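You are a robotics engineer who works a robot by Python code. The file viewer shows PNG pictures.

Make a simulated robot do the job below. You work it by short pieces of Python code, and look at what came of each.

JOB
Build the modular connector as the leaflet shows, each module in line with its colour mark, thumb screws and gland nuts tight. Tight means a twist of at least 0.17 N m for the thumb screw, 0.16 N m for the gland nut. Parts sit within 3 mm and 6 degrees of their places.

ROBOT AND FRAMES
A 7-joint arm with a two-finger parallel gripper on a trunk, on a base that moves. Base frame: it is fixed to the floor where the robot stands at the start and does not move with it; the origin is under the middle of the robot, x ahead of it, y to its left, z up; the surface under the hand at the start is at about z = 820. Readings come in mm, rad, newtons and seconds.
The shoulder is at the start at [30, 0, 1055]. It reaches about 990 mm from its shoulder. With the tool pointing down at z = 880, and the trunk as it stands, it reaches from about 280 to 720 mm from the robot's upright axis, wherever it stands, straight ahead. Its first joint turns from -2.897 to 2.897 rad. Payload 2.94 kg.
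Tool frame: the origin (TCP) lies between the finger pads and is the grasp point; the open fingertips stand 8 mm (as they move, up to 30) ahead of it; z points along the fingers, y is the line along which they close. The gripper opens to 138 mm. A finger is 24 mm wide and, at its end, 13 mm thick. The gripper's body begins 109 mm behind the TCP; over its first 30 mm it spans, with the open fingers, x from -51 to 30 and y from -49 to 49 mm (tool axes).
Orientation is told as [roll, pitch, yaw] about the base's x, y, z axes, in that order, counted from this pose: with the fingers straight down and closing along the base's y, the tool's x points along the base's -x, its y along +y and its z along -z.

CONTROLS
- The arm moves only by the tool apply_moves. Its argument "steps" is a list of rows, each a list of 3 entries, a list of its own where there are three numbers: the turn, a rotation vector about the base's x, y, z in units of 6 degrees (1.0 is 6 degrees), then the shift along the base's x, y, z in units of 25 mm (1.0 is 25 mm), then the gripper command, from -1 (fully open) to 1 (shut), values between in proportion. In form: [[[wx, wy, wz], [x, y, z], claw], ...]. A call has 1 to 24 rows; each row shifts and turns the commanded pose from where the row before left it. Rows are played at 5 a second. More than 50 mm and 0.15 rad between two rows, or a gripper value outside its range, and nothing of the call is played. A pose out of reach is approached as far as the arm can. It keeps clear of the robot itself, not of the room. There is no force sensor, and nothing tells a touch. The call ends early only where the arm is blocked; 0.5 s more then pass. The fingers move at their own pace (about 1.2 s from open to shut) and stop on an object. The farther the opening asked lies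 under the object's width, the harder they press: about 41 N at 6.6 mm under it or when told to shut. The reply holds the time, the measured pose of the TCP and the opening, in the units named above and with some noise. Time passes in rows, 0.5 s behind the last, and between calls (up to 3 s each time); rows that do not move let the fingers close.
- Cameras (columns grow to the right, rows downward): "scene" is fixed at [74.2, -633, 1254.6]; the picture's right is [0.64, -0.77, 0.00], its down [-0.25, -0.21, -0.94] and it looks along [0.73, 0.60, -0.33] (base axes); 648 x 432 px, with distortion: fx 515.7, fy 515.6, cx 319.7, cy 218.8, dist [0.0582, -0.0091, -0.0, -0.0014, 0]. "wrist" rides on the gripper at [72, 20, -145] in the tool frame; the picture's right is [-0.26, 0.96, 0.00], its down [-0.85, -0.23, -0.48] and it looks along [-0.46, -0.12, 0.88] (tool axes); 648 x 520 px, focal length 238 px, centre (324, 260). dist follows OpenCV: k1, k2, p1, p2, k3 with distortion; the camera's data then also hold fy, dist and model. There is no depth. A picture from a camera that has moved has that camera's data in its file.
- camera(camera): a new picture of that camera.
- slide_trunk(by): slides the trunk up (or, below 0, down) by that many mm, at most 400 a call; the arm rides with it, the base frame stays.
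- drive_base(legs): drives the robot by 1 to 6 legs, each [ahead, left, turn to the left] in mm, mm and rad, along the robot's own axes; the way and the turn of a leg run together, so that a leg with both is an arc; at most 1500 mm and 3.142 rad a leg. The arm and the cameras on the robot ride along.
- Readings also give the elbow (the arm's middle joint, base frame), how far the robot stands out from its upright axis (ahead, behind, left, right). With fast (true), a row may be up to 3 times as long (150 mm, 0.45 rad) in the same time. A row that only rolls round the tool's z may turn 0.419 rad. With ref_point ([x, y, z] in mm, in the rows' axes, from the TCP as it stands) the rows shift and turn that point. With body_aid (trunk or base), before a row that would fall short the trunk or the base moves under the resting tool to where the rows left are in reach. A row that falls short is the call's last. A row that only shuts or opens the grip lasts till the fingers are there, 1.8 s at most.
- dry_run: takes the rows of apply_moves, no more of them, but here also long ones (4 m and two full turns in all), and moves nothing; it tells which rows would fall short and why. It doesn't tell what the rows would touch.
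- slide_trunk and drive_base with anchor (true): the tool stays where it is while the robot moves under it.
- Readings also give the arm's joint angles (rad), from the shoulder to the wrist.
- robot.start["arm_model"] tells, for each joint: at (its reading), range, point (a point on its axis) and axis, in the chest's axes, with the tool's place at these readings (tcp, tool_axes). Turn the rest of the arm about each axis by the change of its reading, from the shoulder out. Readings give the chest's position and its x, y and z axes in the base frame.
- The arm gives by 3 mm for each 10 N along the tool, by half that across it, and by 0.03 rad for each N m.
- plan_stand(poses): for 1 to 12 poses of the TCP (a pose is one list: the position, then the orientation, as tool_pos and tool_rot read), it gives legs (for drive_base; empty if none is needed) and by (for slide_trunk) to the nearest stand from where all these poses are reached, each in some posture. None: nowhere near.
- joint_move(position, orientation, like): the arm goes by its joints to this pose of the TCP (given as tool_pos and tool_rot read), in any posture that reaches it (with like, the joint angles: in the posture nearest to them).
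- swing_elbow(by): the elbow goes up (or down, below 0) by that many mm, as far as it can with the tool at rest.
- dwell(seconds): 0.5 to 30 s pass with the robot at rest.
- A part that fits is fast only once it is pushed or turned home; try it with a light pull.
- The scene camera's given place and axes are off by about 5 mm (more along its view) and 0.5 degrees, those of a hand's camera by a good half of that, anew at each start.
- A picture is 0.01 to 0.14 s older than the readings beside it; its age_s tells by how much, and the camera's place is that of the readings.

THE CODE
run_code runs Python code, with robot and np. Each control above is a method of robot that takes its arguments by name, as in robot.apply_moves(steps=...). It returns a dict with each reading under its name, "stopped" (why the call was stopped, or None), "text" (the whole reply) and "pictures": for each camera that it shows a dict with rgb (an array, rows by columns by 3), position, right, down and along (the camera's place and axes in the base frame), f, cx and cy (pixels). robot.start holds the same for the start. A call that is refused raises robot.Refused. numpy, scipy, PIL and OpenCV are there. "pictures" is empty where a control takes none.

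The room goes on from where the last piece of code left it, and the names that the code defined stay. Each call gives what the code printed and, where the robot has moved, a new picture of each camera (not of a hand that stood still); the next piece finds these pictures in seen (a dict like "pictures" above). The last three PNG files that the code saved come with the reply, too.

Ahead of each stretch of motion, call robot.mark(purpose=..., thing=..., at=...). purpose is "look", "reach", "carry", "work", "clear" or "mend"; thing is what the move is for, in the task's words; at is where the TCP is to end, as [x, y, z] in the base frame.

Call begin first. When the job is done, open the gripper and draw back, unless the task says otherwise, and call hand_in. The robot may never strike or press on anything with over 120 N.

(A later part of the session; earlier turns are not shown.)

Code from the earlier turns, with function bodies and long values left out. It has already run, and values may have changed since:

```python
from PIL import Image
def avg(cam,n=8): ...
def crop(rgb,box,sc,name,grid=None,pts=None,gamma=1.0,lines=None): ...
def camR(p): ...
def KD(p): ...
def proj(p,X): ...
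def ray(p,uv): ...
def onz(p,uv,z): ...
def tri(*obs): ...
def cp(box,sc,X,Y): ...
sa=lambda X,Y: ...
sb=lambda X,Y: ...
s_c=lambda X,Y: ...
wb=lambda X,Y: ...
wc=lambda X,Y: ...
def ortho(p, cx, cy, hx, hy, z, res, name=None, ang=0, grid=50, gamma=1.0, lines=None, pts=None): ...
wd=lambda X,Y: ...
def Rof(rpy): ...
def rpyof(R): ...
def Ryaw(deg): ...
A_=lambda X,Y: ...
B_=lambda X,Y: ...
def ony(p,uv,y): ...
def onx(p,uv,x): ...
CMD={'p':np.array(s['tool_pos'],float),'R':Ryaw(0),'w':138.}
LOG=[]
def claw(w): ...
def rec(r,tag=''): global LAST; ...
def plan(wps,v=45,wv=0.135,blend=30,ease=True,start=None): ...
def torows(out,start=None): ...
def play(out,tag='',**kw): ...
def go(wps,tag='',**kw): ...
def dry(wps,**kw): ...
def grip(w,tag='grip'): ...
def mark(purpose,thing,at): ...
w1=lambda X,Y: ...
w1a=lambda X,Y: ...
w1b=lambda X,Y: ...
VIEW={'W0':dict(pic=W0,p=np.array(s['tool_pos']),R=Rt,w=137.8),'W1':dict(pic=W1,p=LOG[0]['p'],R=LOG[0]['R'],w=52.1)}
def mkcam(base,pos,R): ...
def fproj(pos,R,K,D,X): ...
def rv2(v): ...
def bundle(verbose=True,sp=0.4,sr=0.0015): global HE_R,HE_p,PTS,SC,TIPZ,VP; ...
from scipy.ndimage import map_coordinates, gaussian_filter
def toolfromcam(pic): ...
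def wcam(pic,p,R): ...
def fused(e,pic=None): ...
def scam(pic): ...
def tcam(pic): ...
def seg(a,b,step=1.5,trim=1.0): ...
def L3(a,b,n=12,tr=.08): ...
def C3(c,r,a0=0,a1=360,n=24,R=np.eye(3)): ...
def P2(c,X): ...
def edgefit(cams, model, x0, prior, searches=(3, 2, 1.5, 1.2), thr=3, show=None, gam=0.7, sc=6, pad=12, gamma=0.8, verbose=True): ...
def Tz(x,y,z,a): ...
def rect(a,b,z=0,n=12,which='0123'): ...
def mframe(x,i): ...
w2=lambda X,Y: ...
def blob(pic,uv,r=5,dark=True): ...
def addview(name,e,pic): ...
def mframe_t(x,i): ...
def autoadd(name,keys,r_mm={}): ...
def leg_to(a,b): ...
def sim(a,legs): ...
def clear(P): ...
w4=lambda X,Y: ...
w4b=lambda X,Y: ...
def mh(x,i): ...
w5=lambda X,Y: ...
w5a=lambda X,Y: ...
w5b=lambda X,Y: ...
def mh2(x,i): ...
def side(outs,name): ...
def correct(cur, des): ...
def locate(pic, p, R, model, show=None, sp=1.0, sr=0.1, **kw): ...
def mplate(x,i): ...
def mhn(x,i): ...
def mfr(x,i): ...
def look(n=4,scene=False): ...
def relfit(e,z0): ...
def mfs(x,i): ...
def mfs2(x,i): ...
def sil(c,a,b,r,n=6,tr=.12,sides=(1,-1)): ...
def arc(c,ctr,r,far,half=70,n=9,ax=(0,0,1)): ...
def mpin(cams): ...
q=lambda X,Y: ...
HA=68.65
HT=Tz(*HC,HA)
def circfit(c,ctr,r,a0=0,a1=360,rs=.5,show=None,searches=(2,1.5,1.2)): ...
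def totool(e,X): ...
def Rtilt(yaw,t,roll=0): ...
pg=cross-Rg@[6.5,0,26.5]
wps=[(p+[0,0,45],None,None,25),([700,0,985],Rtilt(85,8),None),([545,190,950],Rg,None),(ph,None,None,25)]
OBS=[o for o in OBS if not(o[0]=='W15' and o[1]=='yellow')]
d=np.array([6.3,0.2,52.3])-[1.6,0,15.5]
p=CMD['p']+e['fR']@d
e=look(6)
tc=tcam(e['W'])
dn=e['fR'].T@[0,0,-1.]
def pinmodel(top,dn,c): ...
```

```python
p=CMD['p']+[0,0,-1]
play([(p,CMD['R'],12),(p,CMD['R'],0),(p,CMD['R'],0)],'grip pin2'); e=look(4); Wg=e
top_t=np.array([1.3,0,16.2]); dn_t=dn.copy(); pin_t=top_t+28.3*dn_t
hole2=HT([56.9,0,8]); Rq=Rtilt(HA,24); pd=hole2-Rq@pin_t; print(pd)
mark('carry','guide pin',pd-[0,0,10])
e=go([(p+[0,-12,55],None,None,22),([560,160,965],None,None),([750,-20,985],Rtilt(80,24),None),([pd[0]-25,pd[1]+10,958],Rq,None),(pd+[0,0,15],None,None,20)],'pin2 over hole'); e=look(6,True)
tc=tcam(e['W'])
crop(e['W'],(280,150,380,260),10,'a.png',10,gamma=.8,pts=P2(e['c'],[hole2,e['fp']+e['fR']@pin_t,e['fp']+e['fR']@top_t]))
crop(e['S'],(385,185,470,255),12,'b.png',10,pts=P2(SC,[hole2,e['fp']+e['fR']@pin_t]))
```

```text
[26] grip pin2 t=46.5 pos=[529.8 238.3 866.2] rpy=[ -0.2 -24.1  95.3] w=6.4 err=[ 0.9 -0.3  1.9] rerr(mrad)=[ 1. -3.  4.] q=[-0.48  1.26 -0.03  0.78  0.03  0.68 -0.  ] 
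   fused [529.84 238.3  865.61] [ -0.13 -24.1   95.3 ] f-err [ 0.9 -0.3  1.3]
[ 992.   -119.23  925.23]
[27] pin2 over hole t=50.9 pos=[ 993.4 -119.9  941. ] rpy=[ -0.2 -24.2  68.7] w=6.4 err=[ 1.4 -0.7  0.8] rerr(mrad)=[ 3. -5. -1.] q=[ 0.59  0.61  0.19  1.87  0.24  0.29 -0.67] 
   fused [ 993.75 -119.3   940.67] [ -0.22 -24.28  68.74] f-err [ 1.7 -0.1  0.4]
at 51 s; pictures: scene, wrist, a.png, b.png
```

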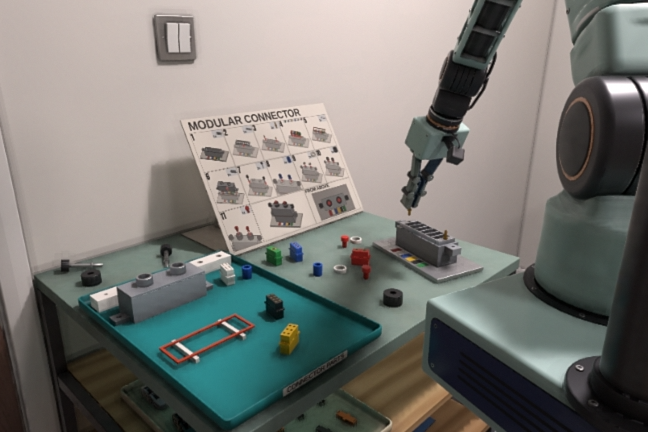

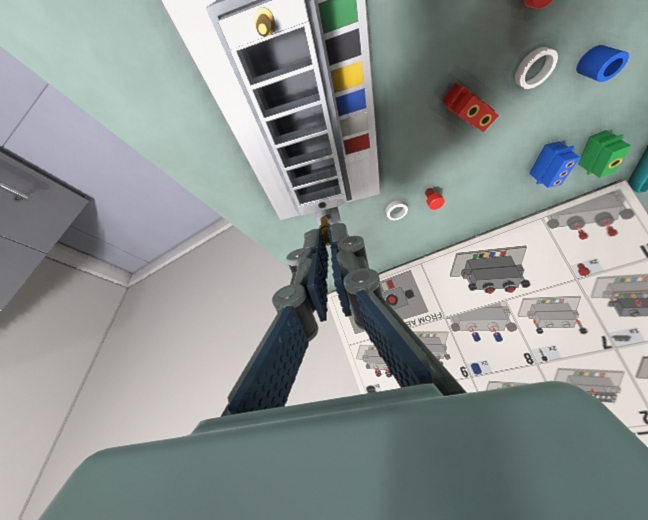

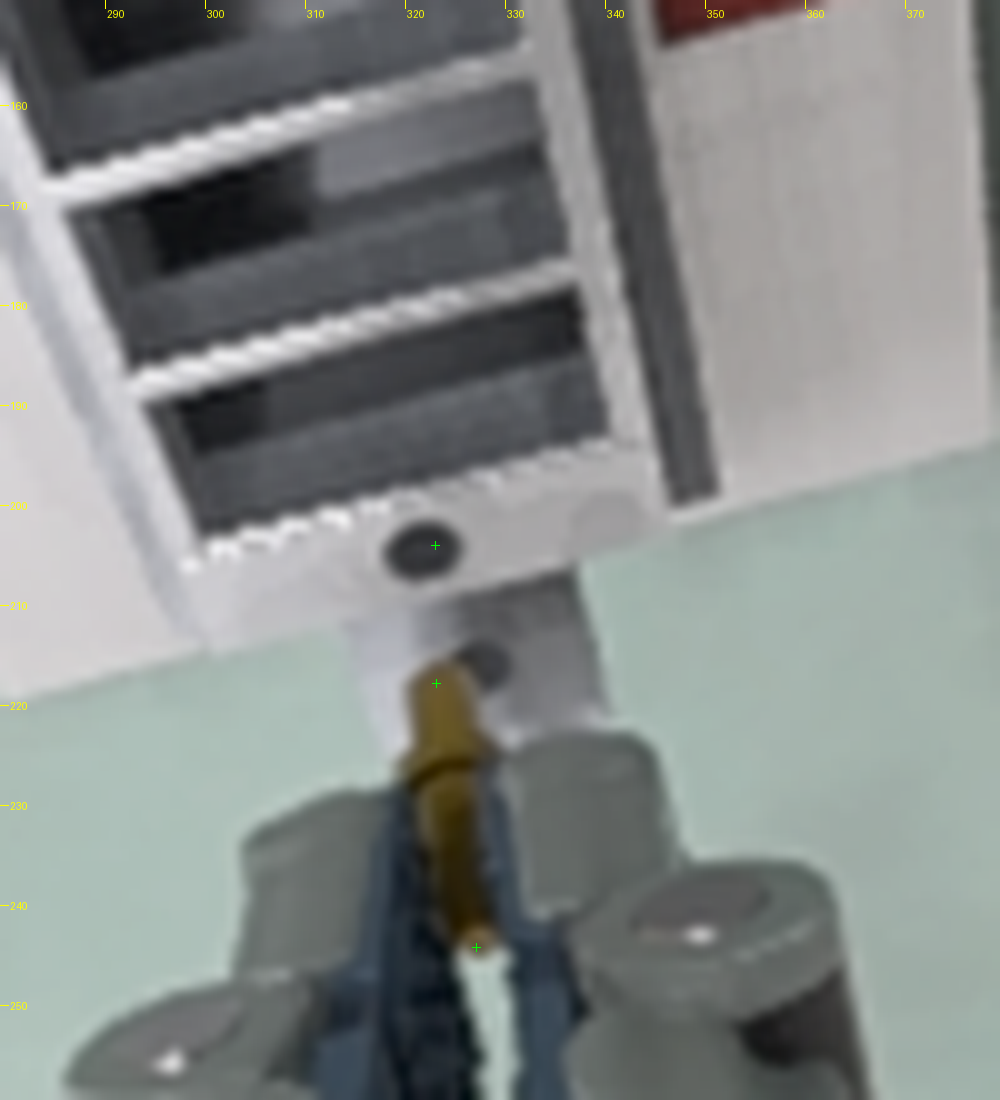

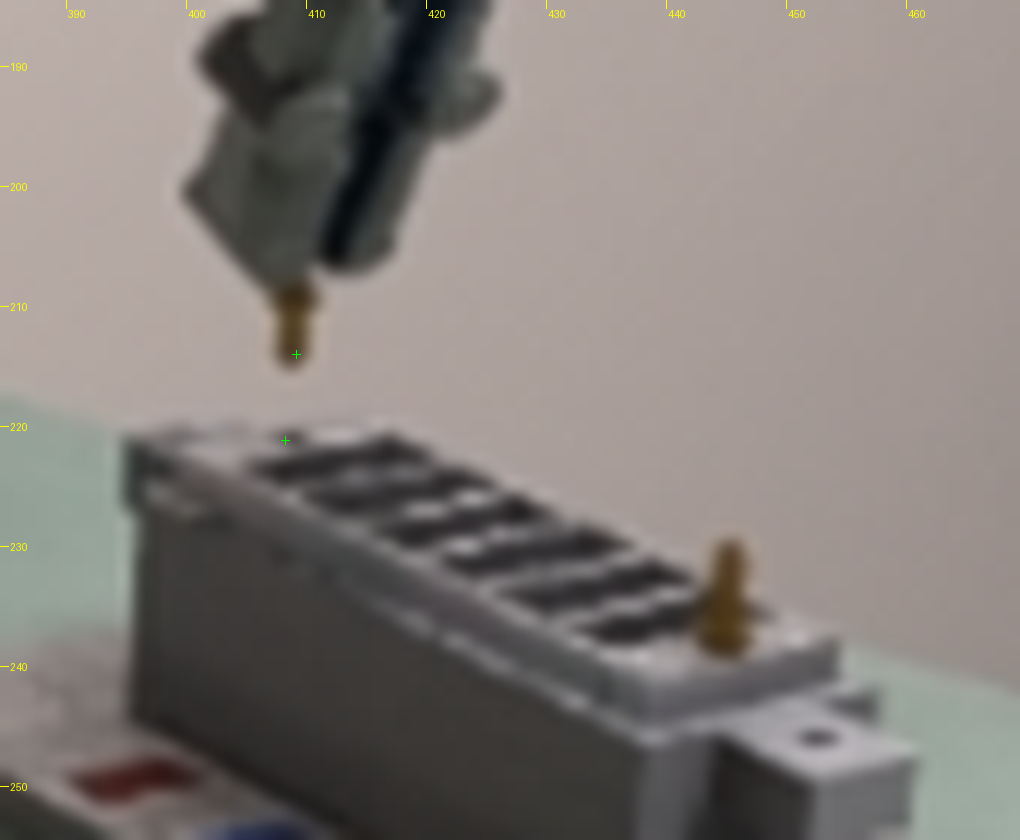

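```python
e27=e
def mfr2(x,i):
    T=Tz(*x[:4]); L=[C3([x[9],0,0],x[4],n=14)]+([C3([-x[9],0,0],x[4],n=14)] if i==1 else [])
    for k in range(6):
        xc=(k-2.5)*x[5]
        L+=[L3([xc-x[6],-14,0],[xc-x[6],14,0],6),L3([xc+x[6],-14,0],[xc+x[6],14,0],6),L3([xc-5,x[8],0],[xc+5,x[8],0],3),L3([xc-5,-x[8],0],[xc+5,-x[8],0],3)]
    return [T(l) for l in L]
xq=edgefit([e['c']],mfr2,[973.5,-167,882,68.6,3.3,17,7.2,61.5,17.3,56.2],[2,2,1.5,1,.5,.02,.1,.1,.1,.1],searches=(3,2,1.5,1.2),show='a.png')
xp2=edgefit([tc],lambda x,i:[l for j,l in enumerate(pinmodel(x,dn_t,tc)) if j in(2,4)]+sil(tc,x+dn_t*20.5,x+dn_t*27,3),top_t,[2,2,.05],searches=(2,1.5,1.2),show='b.png',sc=10,gamma=.6)
h=circfit(e['c'],Tz(*xq[:4])([56.2,0,0]),3.3); print(h, e['fp']+e['fR']@(xp2+28.3*dn_t))
im=crop(e['W'],(330,180,648,430),5,None); im.rotate(165,expand=True,resample=Image.BICUBIC).save('c.png')
```

```text
fit [ 974.08 -167.14  882.22   68.42    3.07   16.99    7.31   61.5    17.37   56.26] sd [0.07 0.09 0.23 0.06 0.08 0.02 0.03 0.1  0.04 0.1 ] rms px 0.24
fit [ 1.88  0.44 16.21] sd [0.16 0.1  0.05] rms px 0.49
fit [ 994.88 -114.78    3.07] sd [0.09 0.1  0.07] rms px 0.09
[ 994.88 -114.78  882.22] [ 995.27 -114.46  896.83]
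at 51 s; pictures: a.png, b.png, c.png
```

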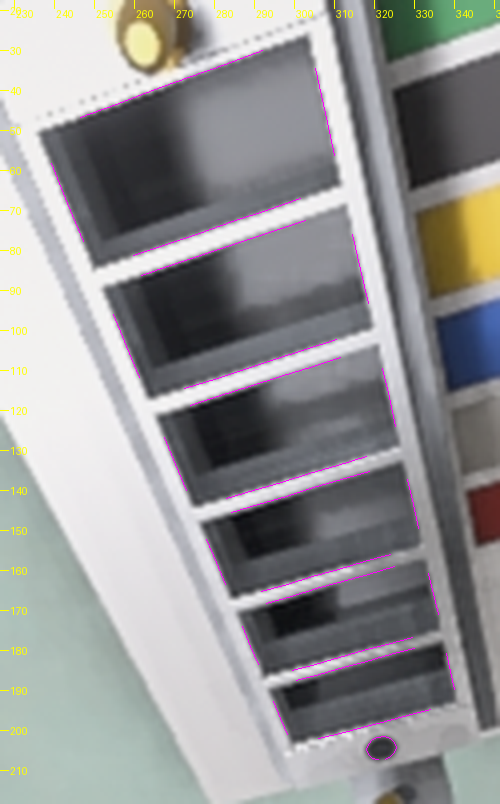

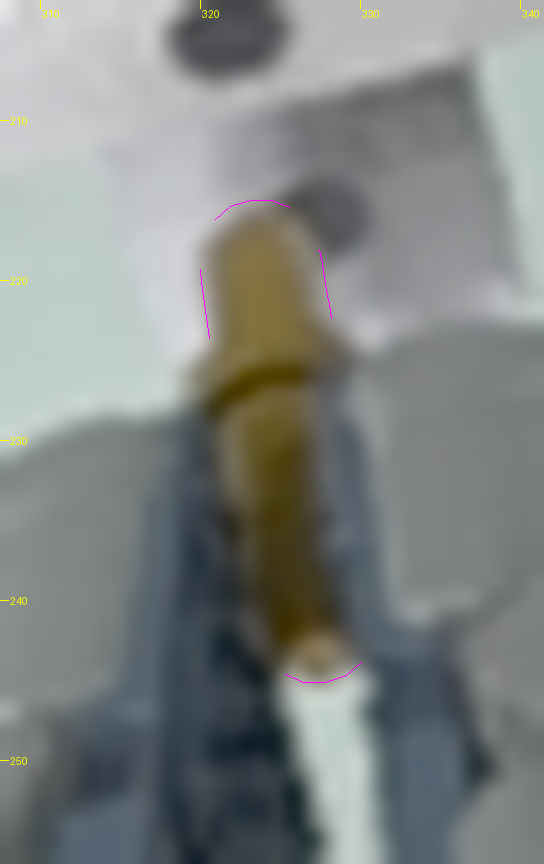

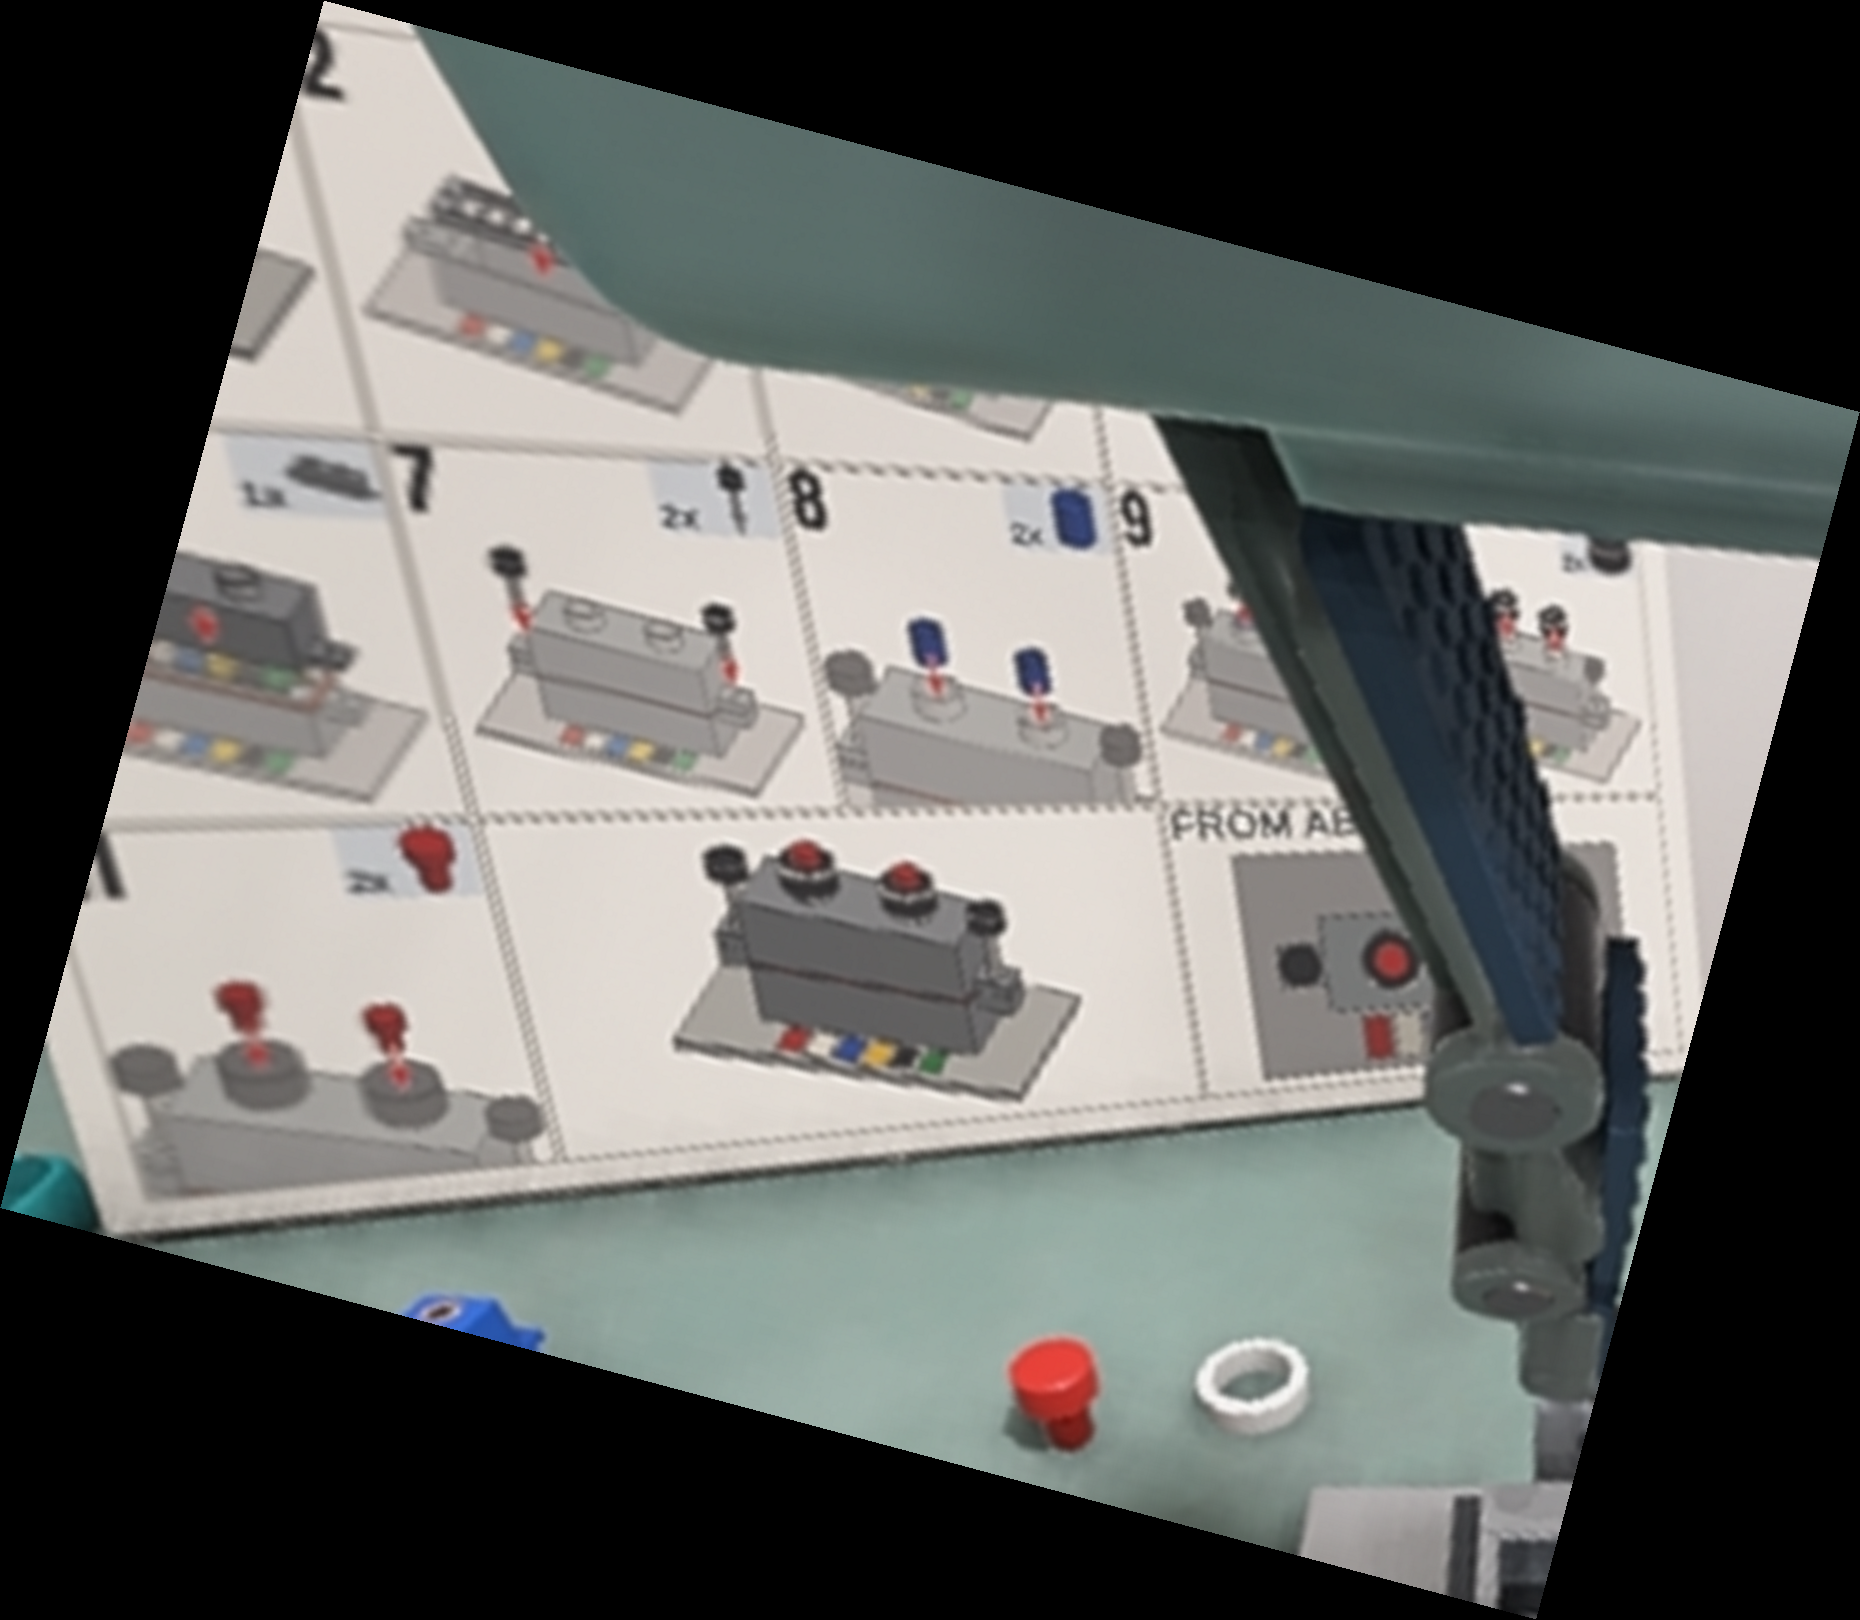

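```python
p=CMD['p']+[-.45,-.35,0]
mark('work','guide pin',p+[0,0,-25])
e=go([(p+[0,0,-11],None,None,8),(p+[0,0,-20],None,None,3.5)],'pin2 in'); e=look(4,True)
o=[crop(e['W'],(300,195,355,255),12,None,10,gamma=.8),crop(e['S'],(385,195,430,245),14,None,10)]; side(o,'a.png')
```

```text
[28] pin2 in t=52.3 pos=[ 991.6 -121.2  922.6] rpy=[ -0.2 -24.2  68.7] w=6.4 err=[ 0.  -1.6  2.4] rerr(mrad)=[ 2. -5. -1.] q=[ 0.6   0.65  0.2   1.88  0.24  0.25 -0.68] 
   fused [ 991.9  -120.63  921.77] [ -0.15 -24.14  68.66] f-err [ 0.4 -1.1  1.5]
at 52 s; pictures: scene, wrist, a.png
```

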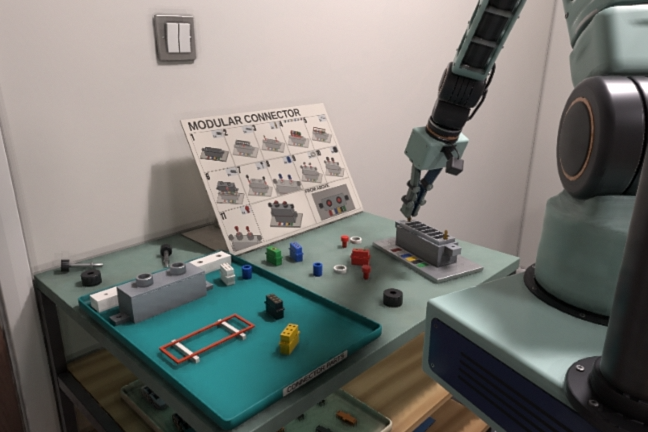

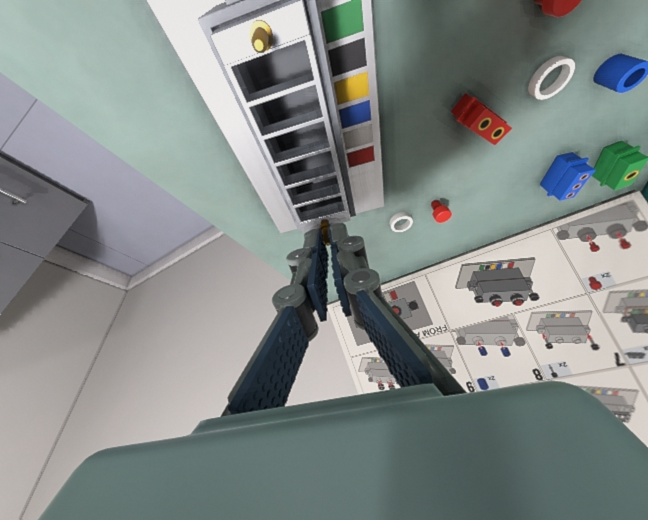

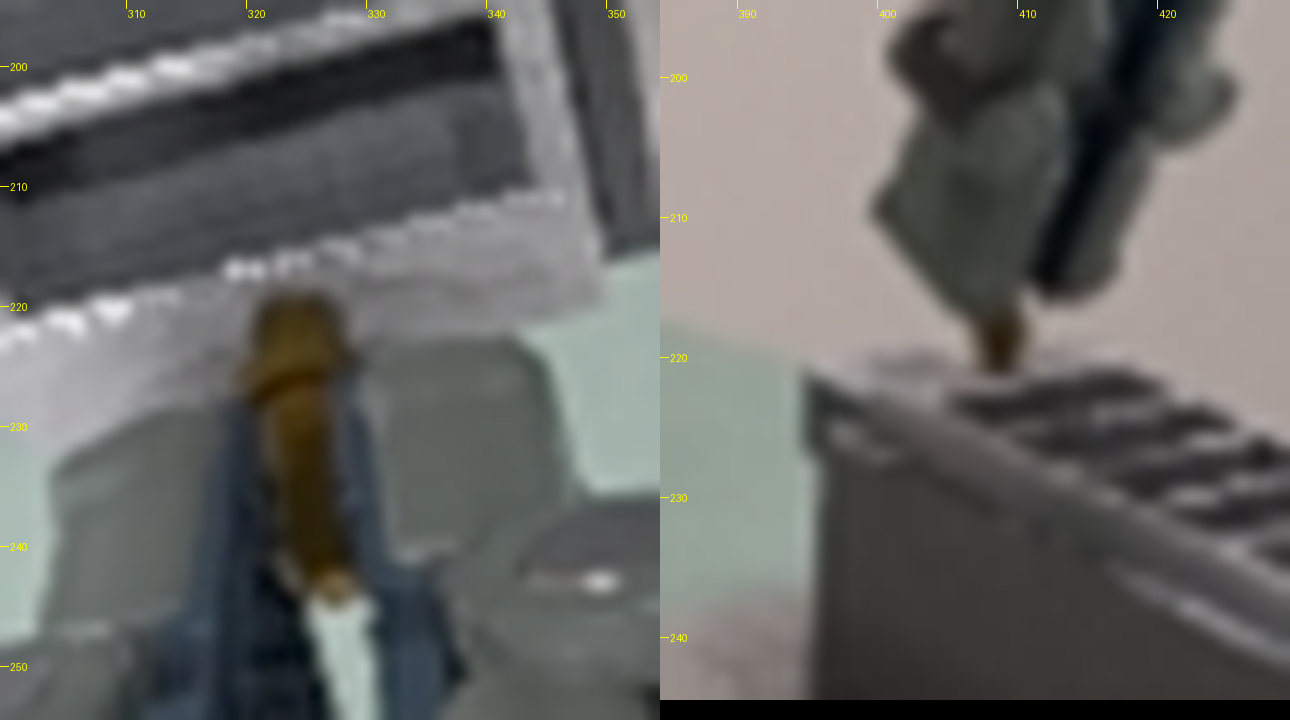

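```python
p=CMD['p'].copy()
e=go([(p+[0,0,-11],None,None,3)],'pin2 press'); e=look(4,True)
o=[crop(e['W'],(300,195,355,255),12,None,10,gamma=.8),crop(e['S'],(385,195,430,245),14,None,10)]; side(o,'a.png')
cW={k:wcam(VIEW[k]['pic'],*VP[k]) for k in VP}
o=[]
for c,nm in [(cW['W5'],'redM'),(e27['c'],'redM'),(LOG[16]['c'],'redM'),(cW['W5'],'blueM'),(e27['c'],'blueM'),(e27['c'],'green')]:
    uv=P2(c,PTS[nm]-[0,0,15])[0]; o.append(crop(c,(uv[0]-35,uv[1]-35,uv[0]+35,uv[1]+35),8,None,10,gamma=.7))
side(o[:3],'b.png');side(o[3:],'c.png')
```

```text
[29] pin2 press t=53.5 pos=[ 991.6 -121.2  917. ] rpy=[ -0.2 -24.5  68.8] w=6.4 err=[ 0.  -1.6  7.8] rerr(mrad)=[ 6. -6.  0.] q=[ 0.61  0.66  0.21  1.88  0.24  0.23 -0.69] 
   fused [ 991.77 -120.81  916.43] [ -0.27 -24.48  68.85] f-err [ 0.2 -1.2  7.2]
at 54 s; pictures: scene, wrist, a.png, b.png, c.png
```

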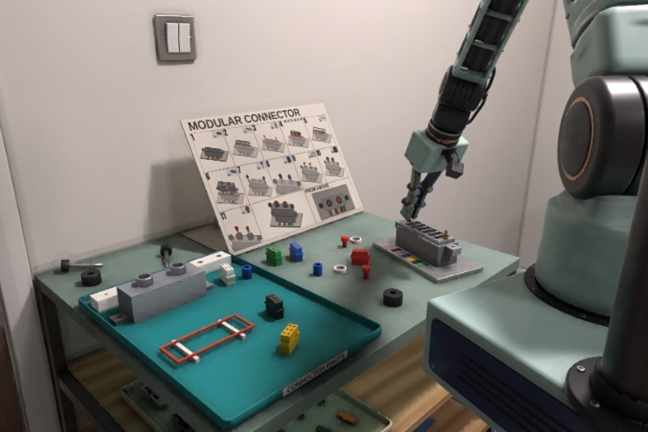

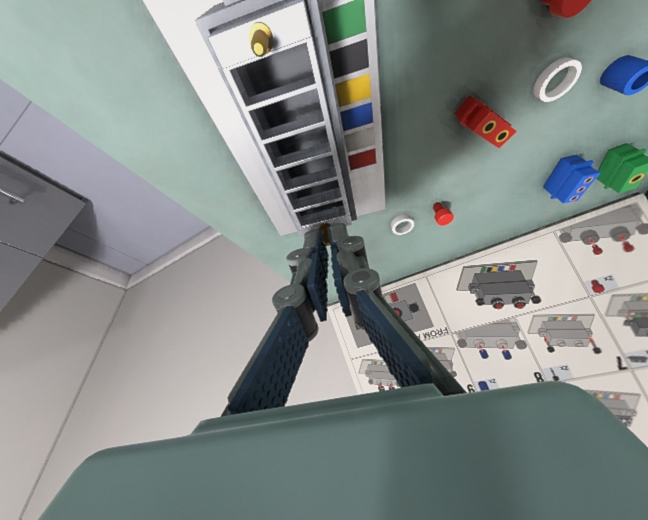

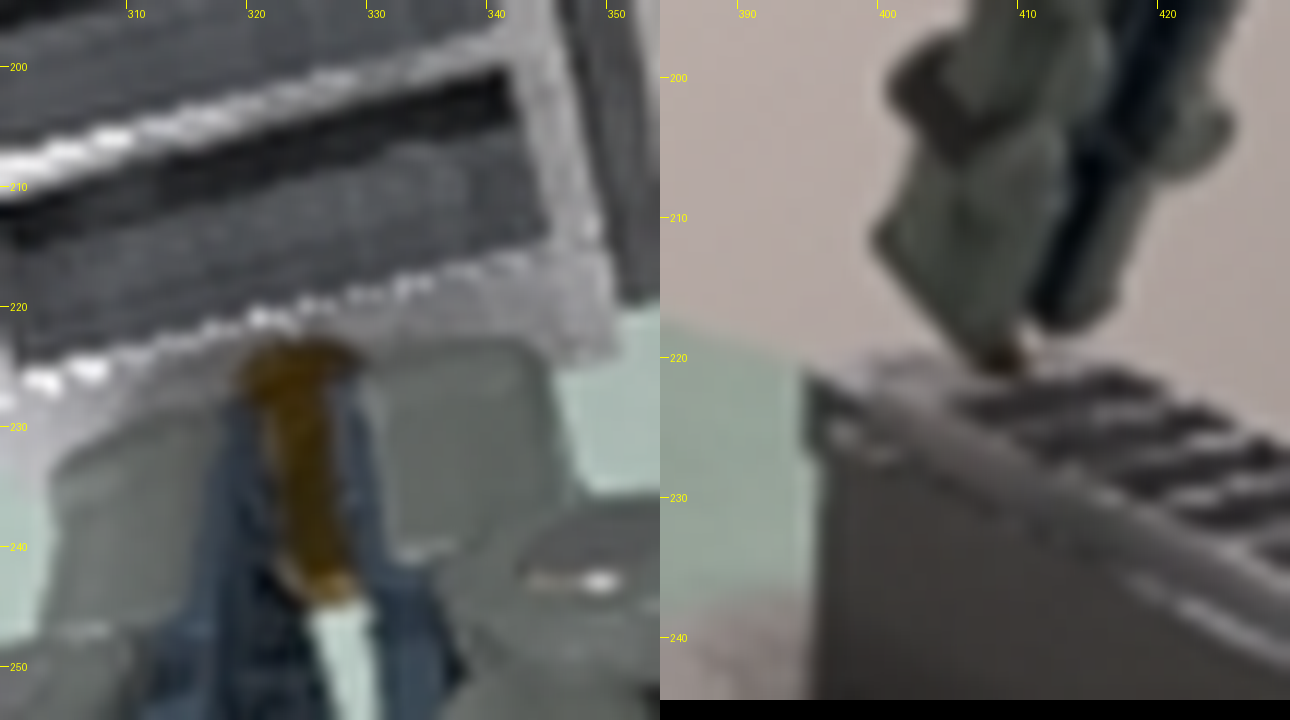

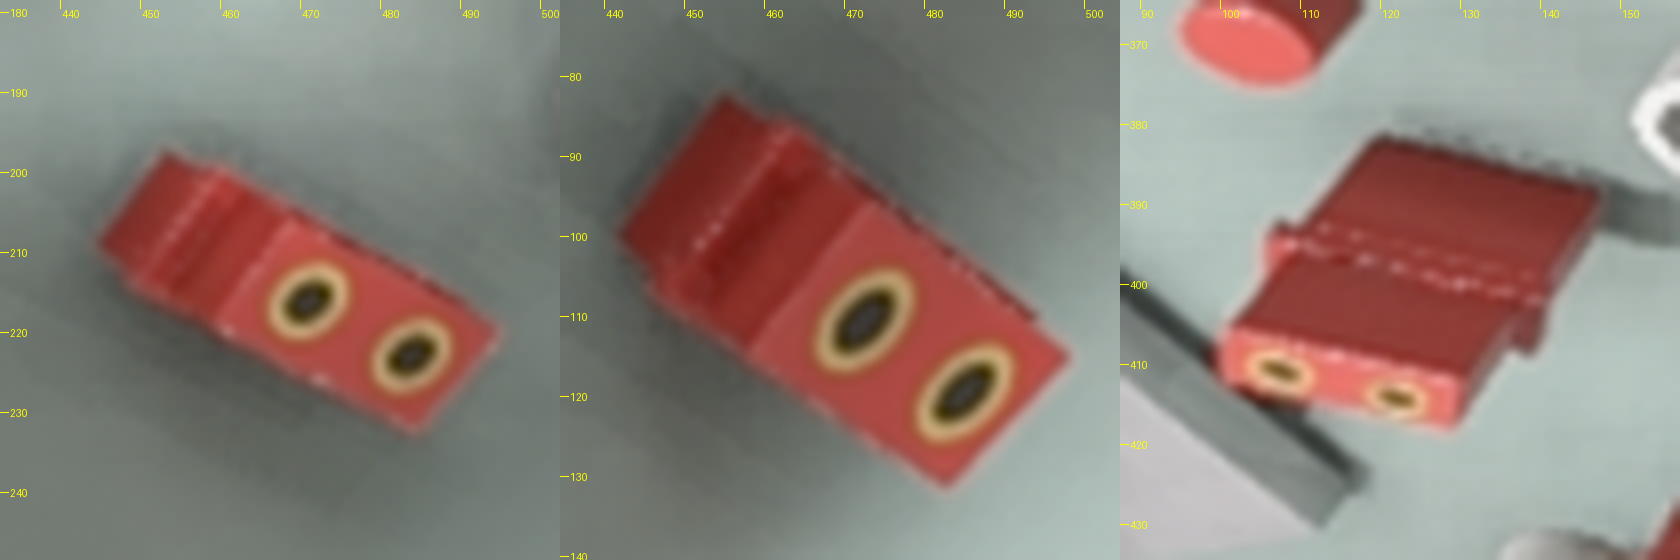

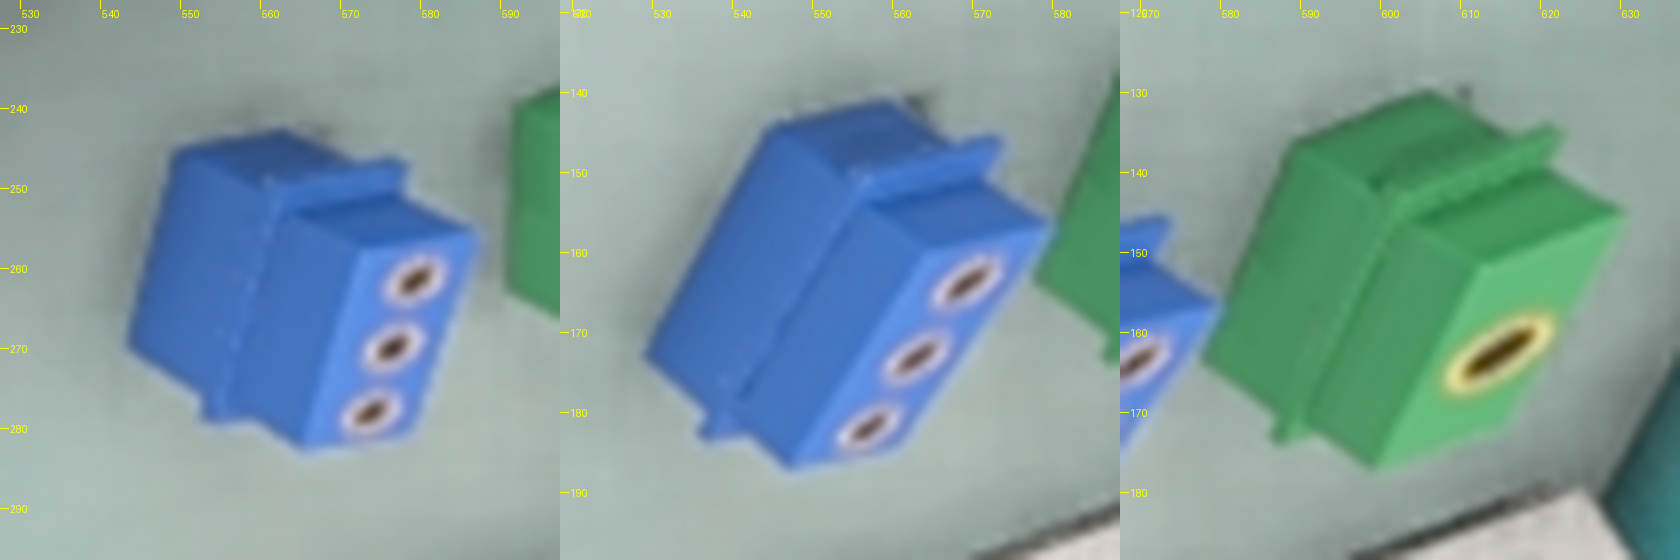

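```python
def boxvis(c,T,a,b,z,near=True,n=6,only=None):
    # edges of a rectangle (half sizes a in x, b in y) whose side faces look toward (or away from) the camera
    L=[]
    for j,(nx,ny) in enumerate([(1,0),(-1,0),(0,1),(0,-1)]):
        if only is not None and j not in only: continue
        mid=T([nx*a,ny*b,z]); nn=T([nx,ny,0])-T([0,0,0]); v=c['position']-mid; d=nn@v/np.linalg.norm(v)
        if near is None or (d>.05 if near else d<-.02):
            L.append(T(L3([nx*a,-b,z],[nx*a,b,z],n*2,.1) if nx else L3([-a,ny*b,z],[a,ny*b,z],n,.15)))
    return L
def visidx(c,T,a,b,z,near):
    o=[]
    for j,(nx,ny) in enumerate([(1,0),(-1,0),(0,1),(0,-1)]):
        mid=T([nx*a,ny*b,z]); nn=T([nx,ny,0])-T([0,0,0]); v=c['position']-mid; d=nn@v/np.linalg.norm(v)
        if (d>.1 if near else d<-.02): o.append(j)
    return o
def mmod(cams,x0,bottom=True,fl=True):
    T0=Tz(*x0[:4]); nb=[visidx(c,T0,7,17,-30,True) for c in cams]
    def m(x,i):
        T=Tz(*x[:4]);c=cams[i]
        L=boxvis(c,T,x[4],x[5],0,None)
        if bottom: L+=boxvis(c,T,x[6],x[7],-x[8],None,only=nb[i])
        return L
    return m
MD=[6.7,15,7,17,30]
MOD={}
for nm,ang,cams in [('redM',47,[cW['W5'],e27['c'],LOG[16]['c'],LOG[18]['c']]),('blueM',-12,[cW['W5'],e27['c'],LOG[18]['c']]),('green',-5,[cW['W5'],e27['c'],LOG[18]['c']])]:
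    best=None
    print(nm)
    x0=[*PTS[nm],ang,*MD]
    o=[crop(c,(lambda uv:(uv[0]-35,uv[1]-35,uv[0]+35,uv[1]+35))(P2(c,PTS[nm]-[0,0,15])[0]),6,None,10,gamma=.7,lines=[P2(c,l) for l in mmod(cams,x0)(x0,i)]) for i,c in enumerate(cams)]
    side(o,{'redM':'a.png','blueM':'b.png','green':'c.png'}[nm])
```

```text
redM
blueM
green
at 54 s; pictures: a.png, b.png, c.png
```

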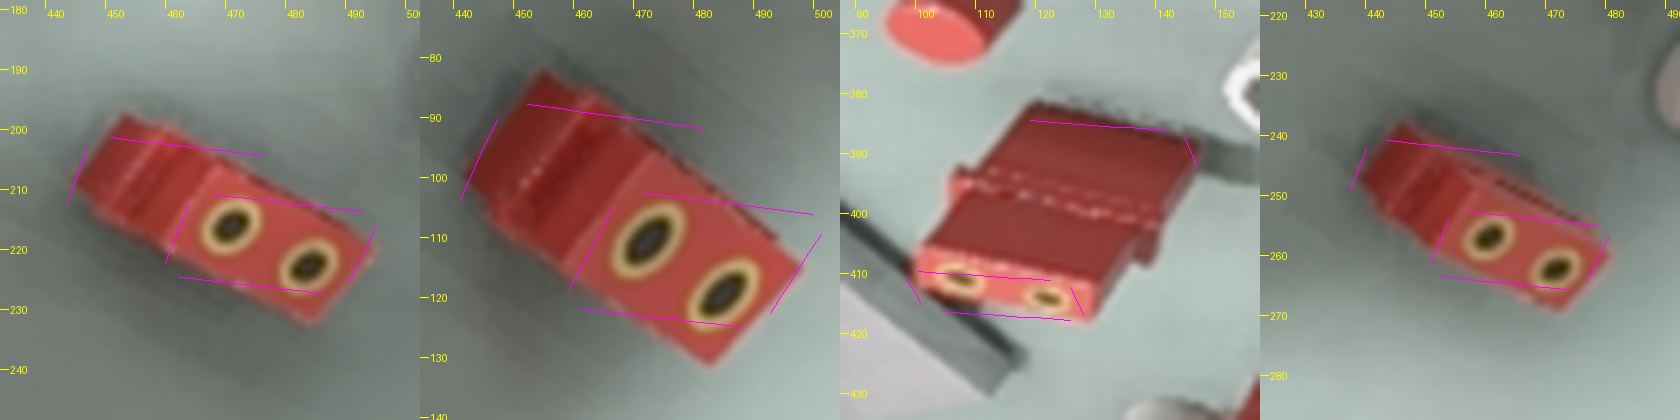

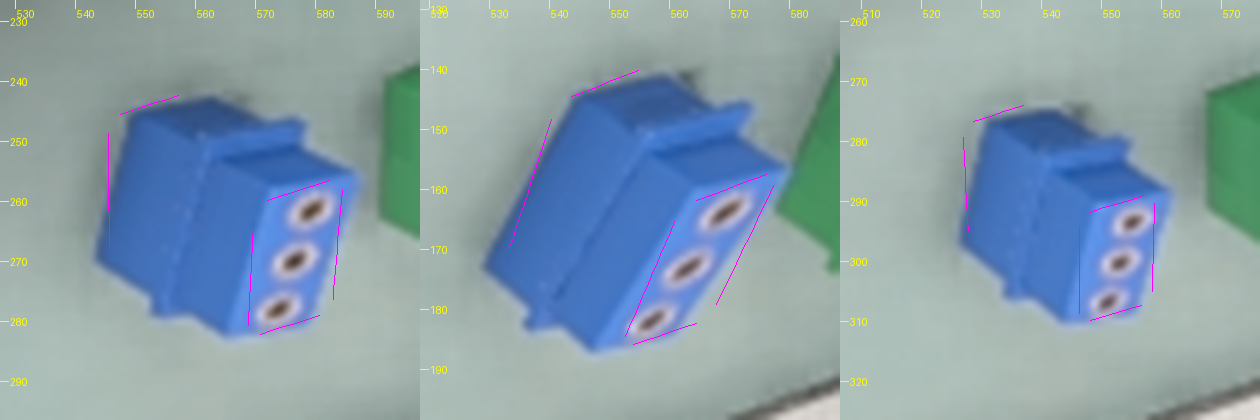

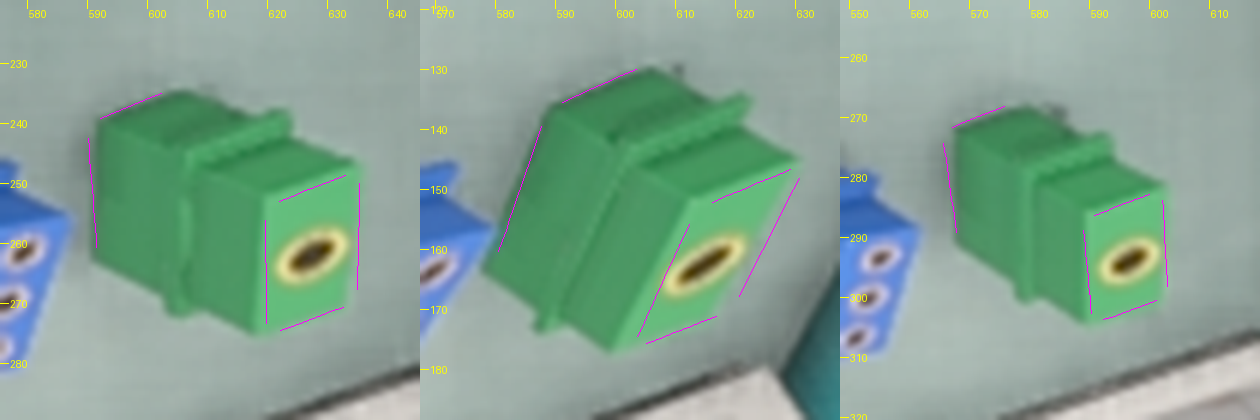

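```python
def gradimg(c):
    if '_g' not in c:
        im=gaussian_filter(255*(c['rgb']/255.)**.6,(.8,.8,0)); c['_g']=(np.gradient(im,axis=1),np.gradient(im,axis=0))
    return c['_g']
def escore(c,Ls):
    gx,gy=gradimg(c); s_=[]
    for L in Ls:
        u=P2(c,L); t=np.gradient(u,axis=0);t/=np.linalg.norm(t,axis=1)[:,None]+1e-9
        ui=np.clip(np.round(u).astype(int),0,[gx.shape[1]-1,gx.shape[0]-1])
        g=gx[ui[:,1],ui[:,0]]*(-t[:,1:2])+gy[ui[:,1],ui[:,0]]*t[:,0:1]
        s_.append(np.sqrt(np.linalg.norm(g.mean(0))))
    return np.mean(s_)
def coarse(cams,mk,x0,ranges):
    import itertools
    best=(-1,None)
    for d in itertools.product(*ranges.values()):
        x=np.array(x0,float)
        for k,v in zip(ranges,d): x[k]+=v
        m=mk(x); sc_=sum(escore(c,m(x,i)) for i,c in enumerate(cams))
        if sc_>best[0]: best=(sc_,x)
    return best[1]
cams_of={'redM':[cW['W5'],cW['W18'],cW['W15']],'blueM':[cW['W5'],cW['W18'],cW['W0']],'green':[cW['W5'],cW['W18'],cW['W0']],'white':[cW['W4'],cW['W15'],cW['W0']],'black':[cW['W4'],cW['W2'],cW['W0']],'yellow':[cW['W15'],cW['W2'],cW['W1']]}
ims=[]
for nm,cams in cams_of.items():
    x0=coarse(cams,lambda x:mmod(cams,x),[*PTS[nm],0,*MD],{3:np.arange(-90,90,4),0:[-1,0,1],1:[-1,0,1]})
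    print(nm,x0[:4]); MOD[nm]=edgefit(cams,mmod(cams,x0),x0,[2,2,2,8,.7,1,.5,.7,2],searches=(2.5,2,1.5,1.2),show='t.png',sc=4); ims.append(Image.open('t.png').copy())
def stack(ims,name):
    im=Image.new('RGB',(max(o.width for o in ims),sum(o.height for o in ims)));Y=0
    for o in ims: im.paste(o,(0,Y));Y+=o.height
    if max(im.size)>1800: k=1800/max(im.size); im=im.resize((int(im.width*k),int(im.height*k)),Image.LANCZOS)
    im.save(name)
stack(ims[:3],'a.png');stack(ims[3:],'b.png')
```

```text
redM [861.02 -85.04 852.31  26.  ]
fit [861.69 -84.61 851.    27.8    7.57  15.75   6.98  15.81  29.31] sd [0.07 0.08 0.08 0.42 0.07 0.08 0.48 0.21 0.31] rms px 0.39
blueM [798.    31.67 852.21 -26.  ]
fit [798.3   30.62 851.93 -23.57   7.01  15.94   6.05  15.99  29.91] sd [0.08 0.16 0.11 0.32 0.05 0.11 0.75 0.64 0.83] rms px 0.21
green [754.48  50.27 852.3  -10.  ]
fit [754.83  50.62 851.91  -9.04   6.93  15.99   5.13  14.88  31.07] sd [0.08 0.16 0.1  0.29 0.05 0.1  0.4  0.46 0.47] rms px 0.22
white [635.03  51.64 856.43 -18.  ]
fit [634.46  51.31 855.87 -18.5    7.25  16.45   7.31  16.99  28.88] sd [0.06 0.13 0.1  0.31 0.05 0.12 0.18 0.3  0.36] rms px 0.27
black [604.38 -98.59 855.4  -10.  ]
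fit [604.45 -98.58 855.04 -14.46   7.    14.93   6.44  16.6   29.28] sd [0.05 0.09 0.07 0.31 0.05 0.11 0.22 0.15 0.33] rms px 0.31
yellow [ 550.41 -181.15  856.11  -70.  ]
fit [ 551.34 -181.27  855.25  -70.39    7.01   15.94    3.9    16.95   32.62] sd [0.07 0.05 0.08 0.29 0.04 0.07 0.85 0.17 0.76] rms px 0.37
at 54 s; pictures: t.png, a.png, b.png
```

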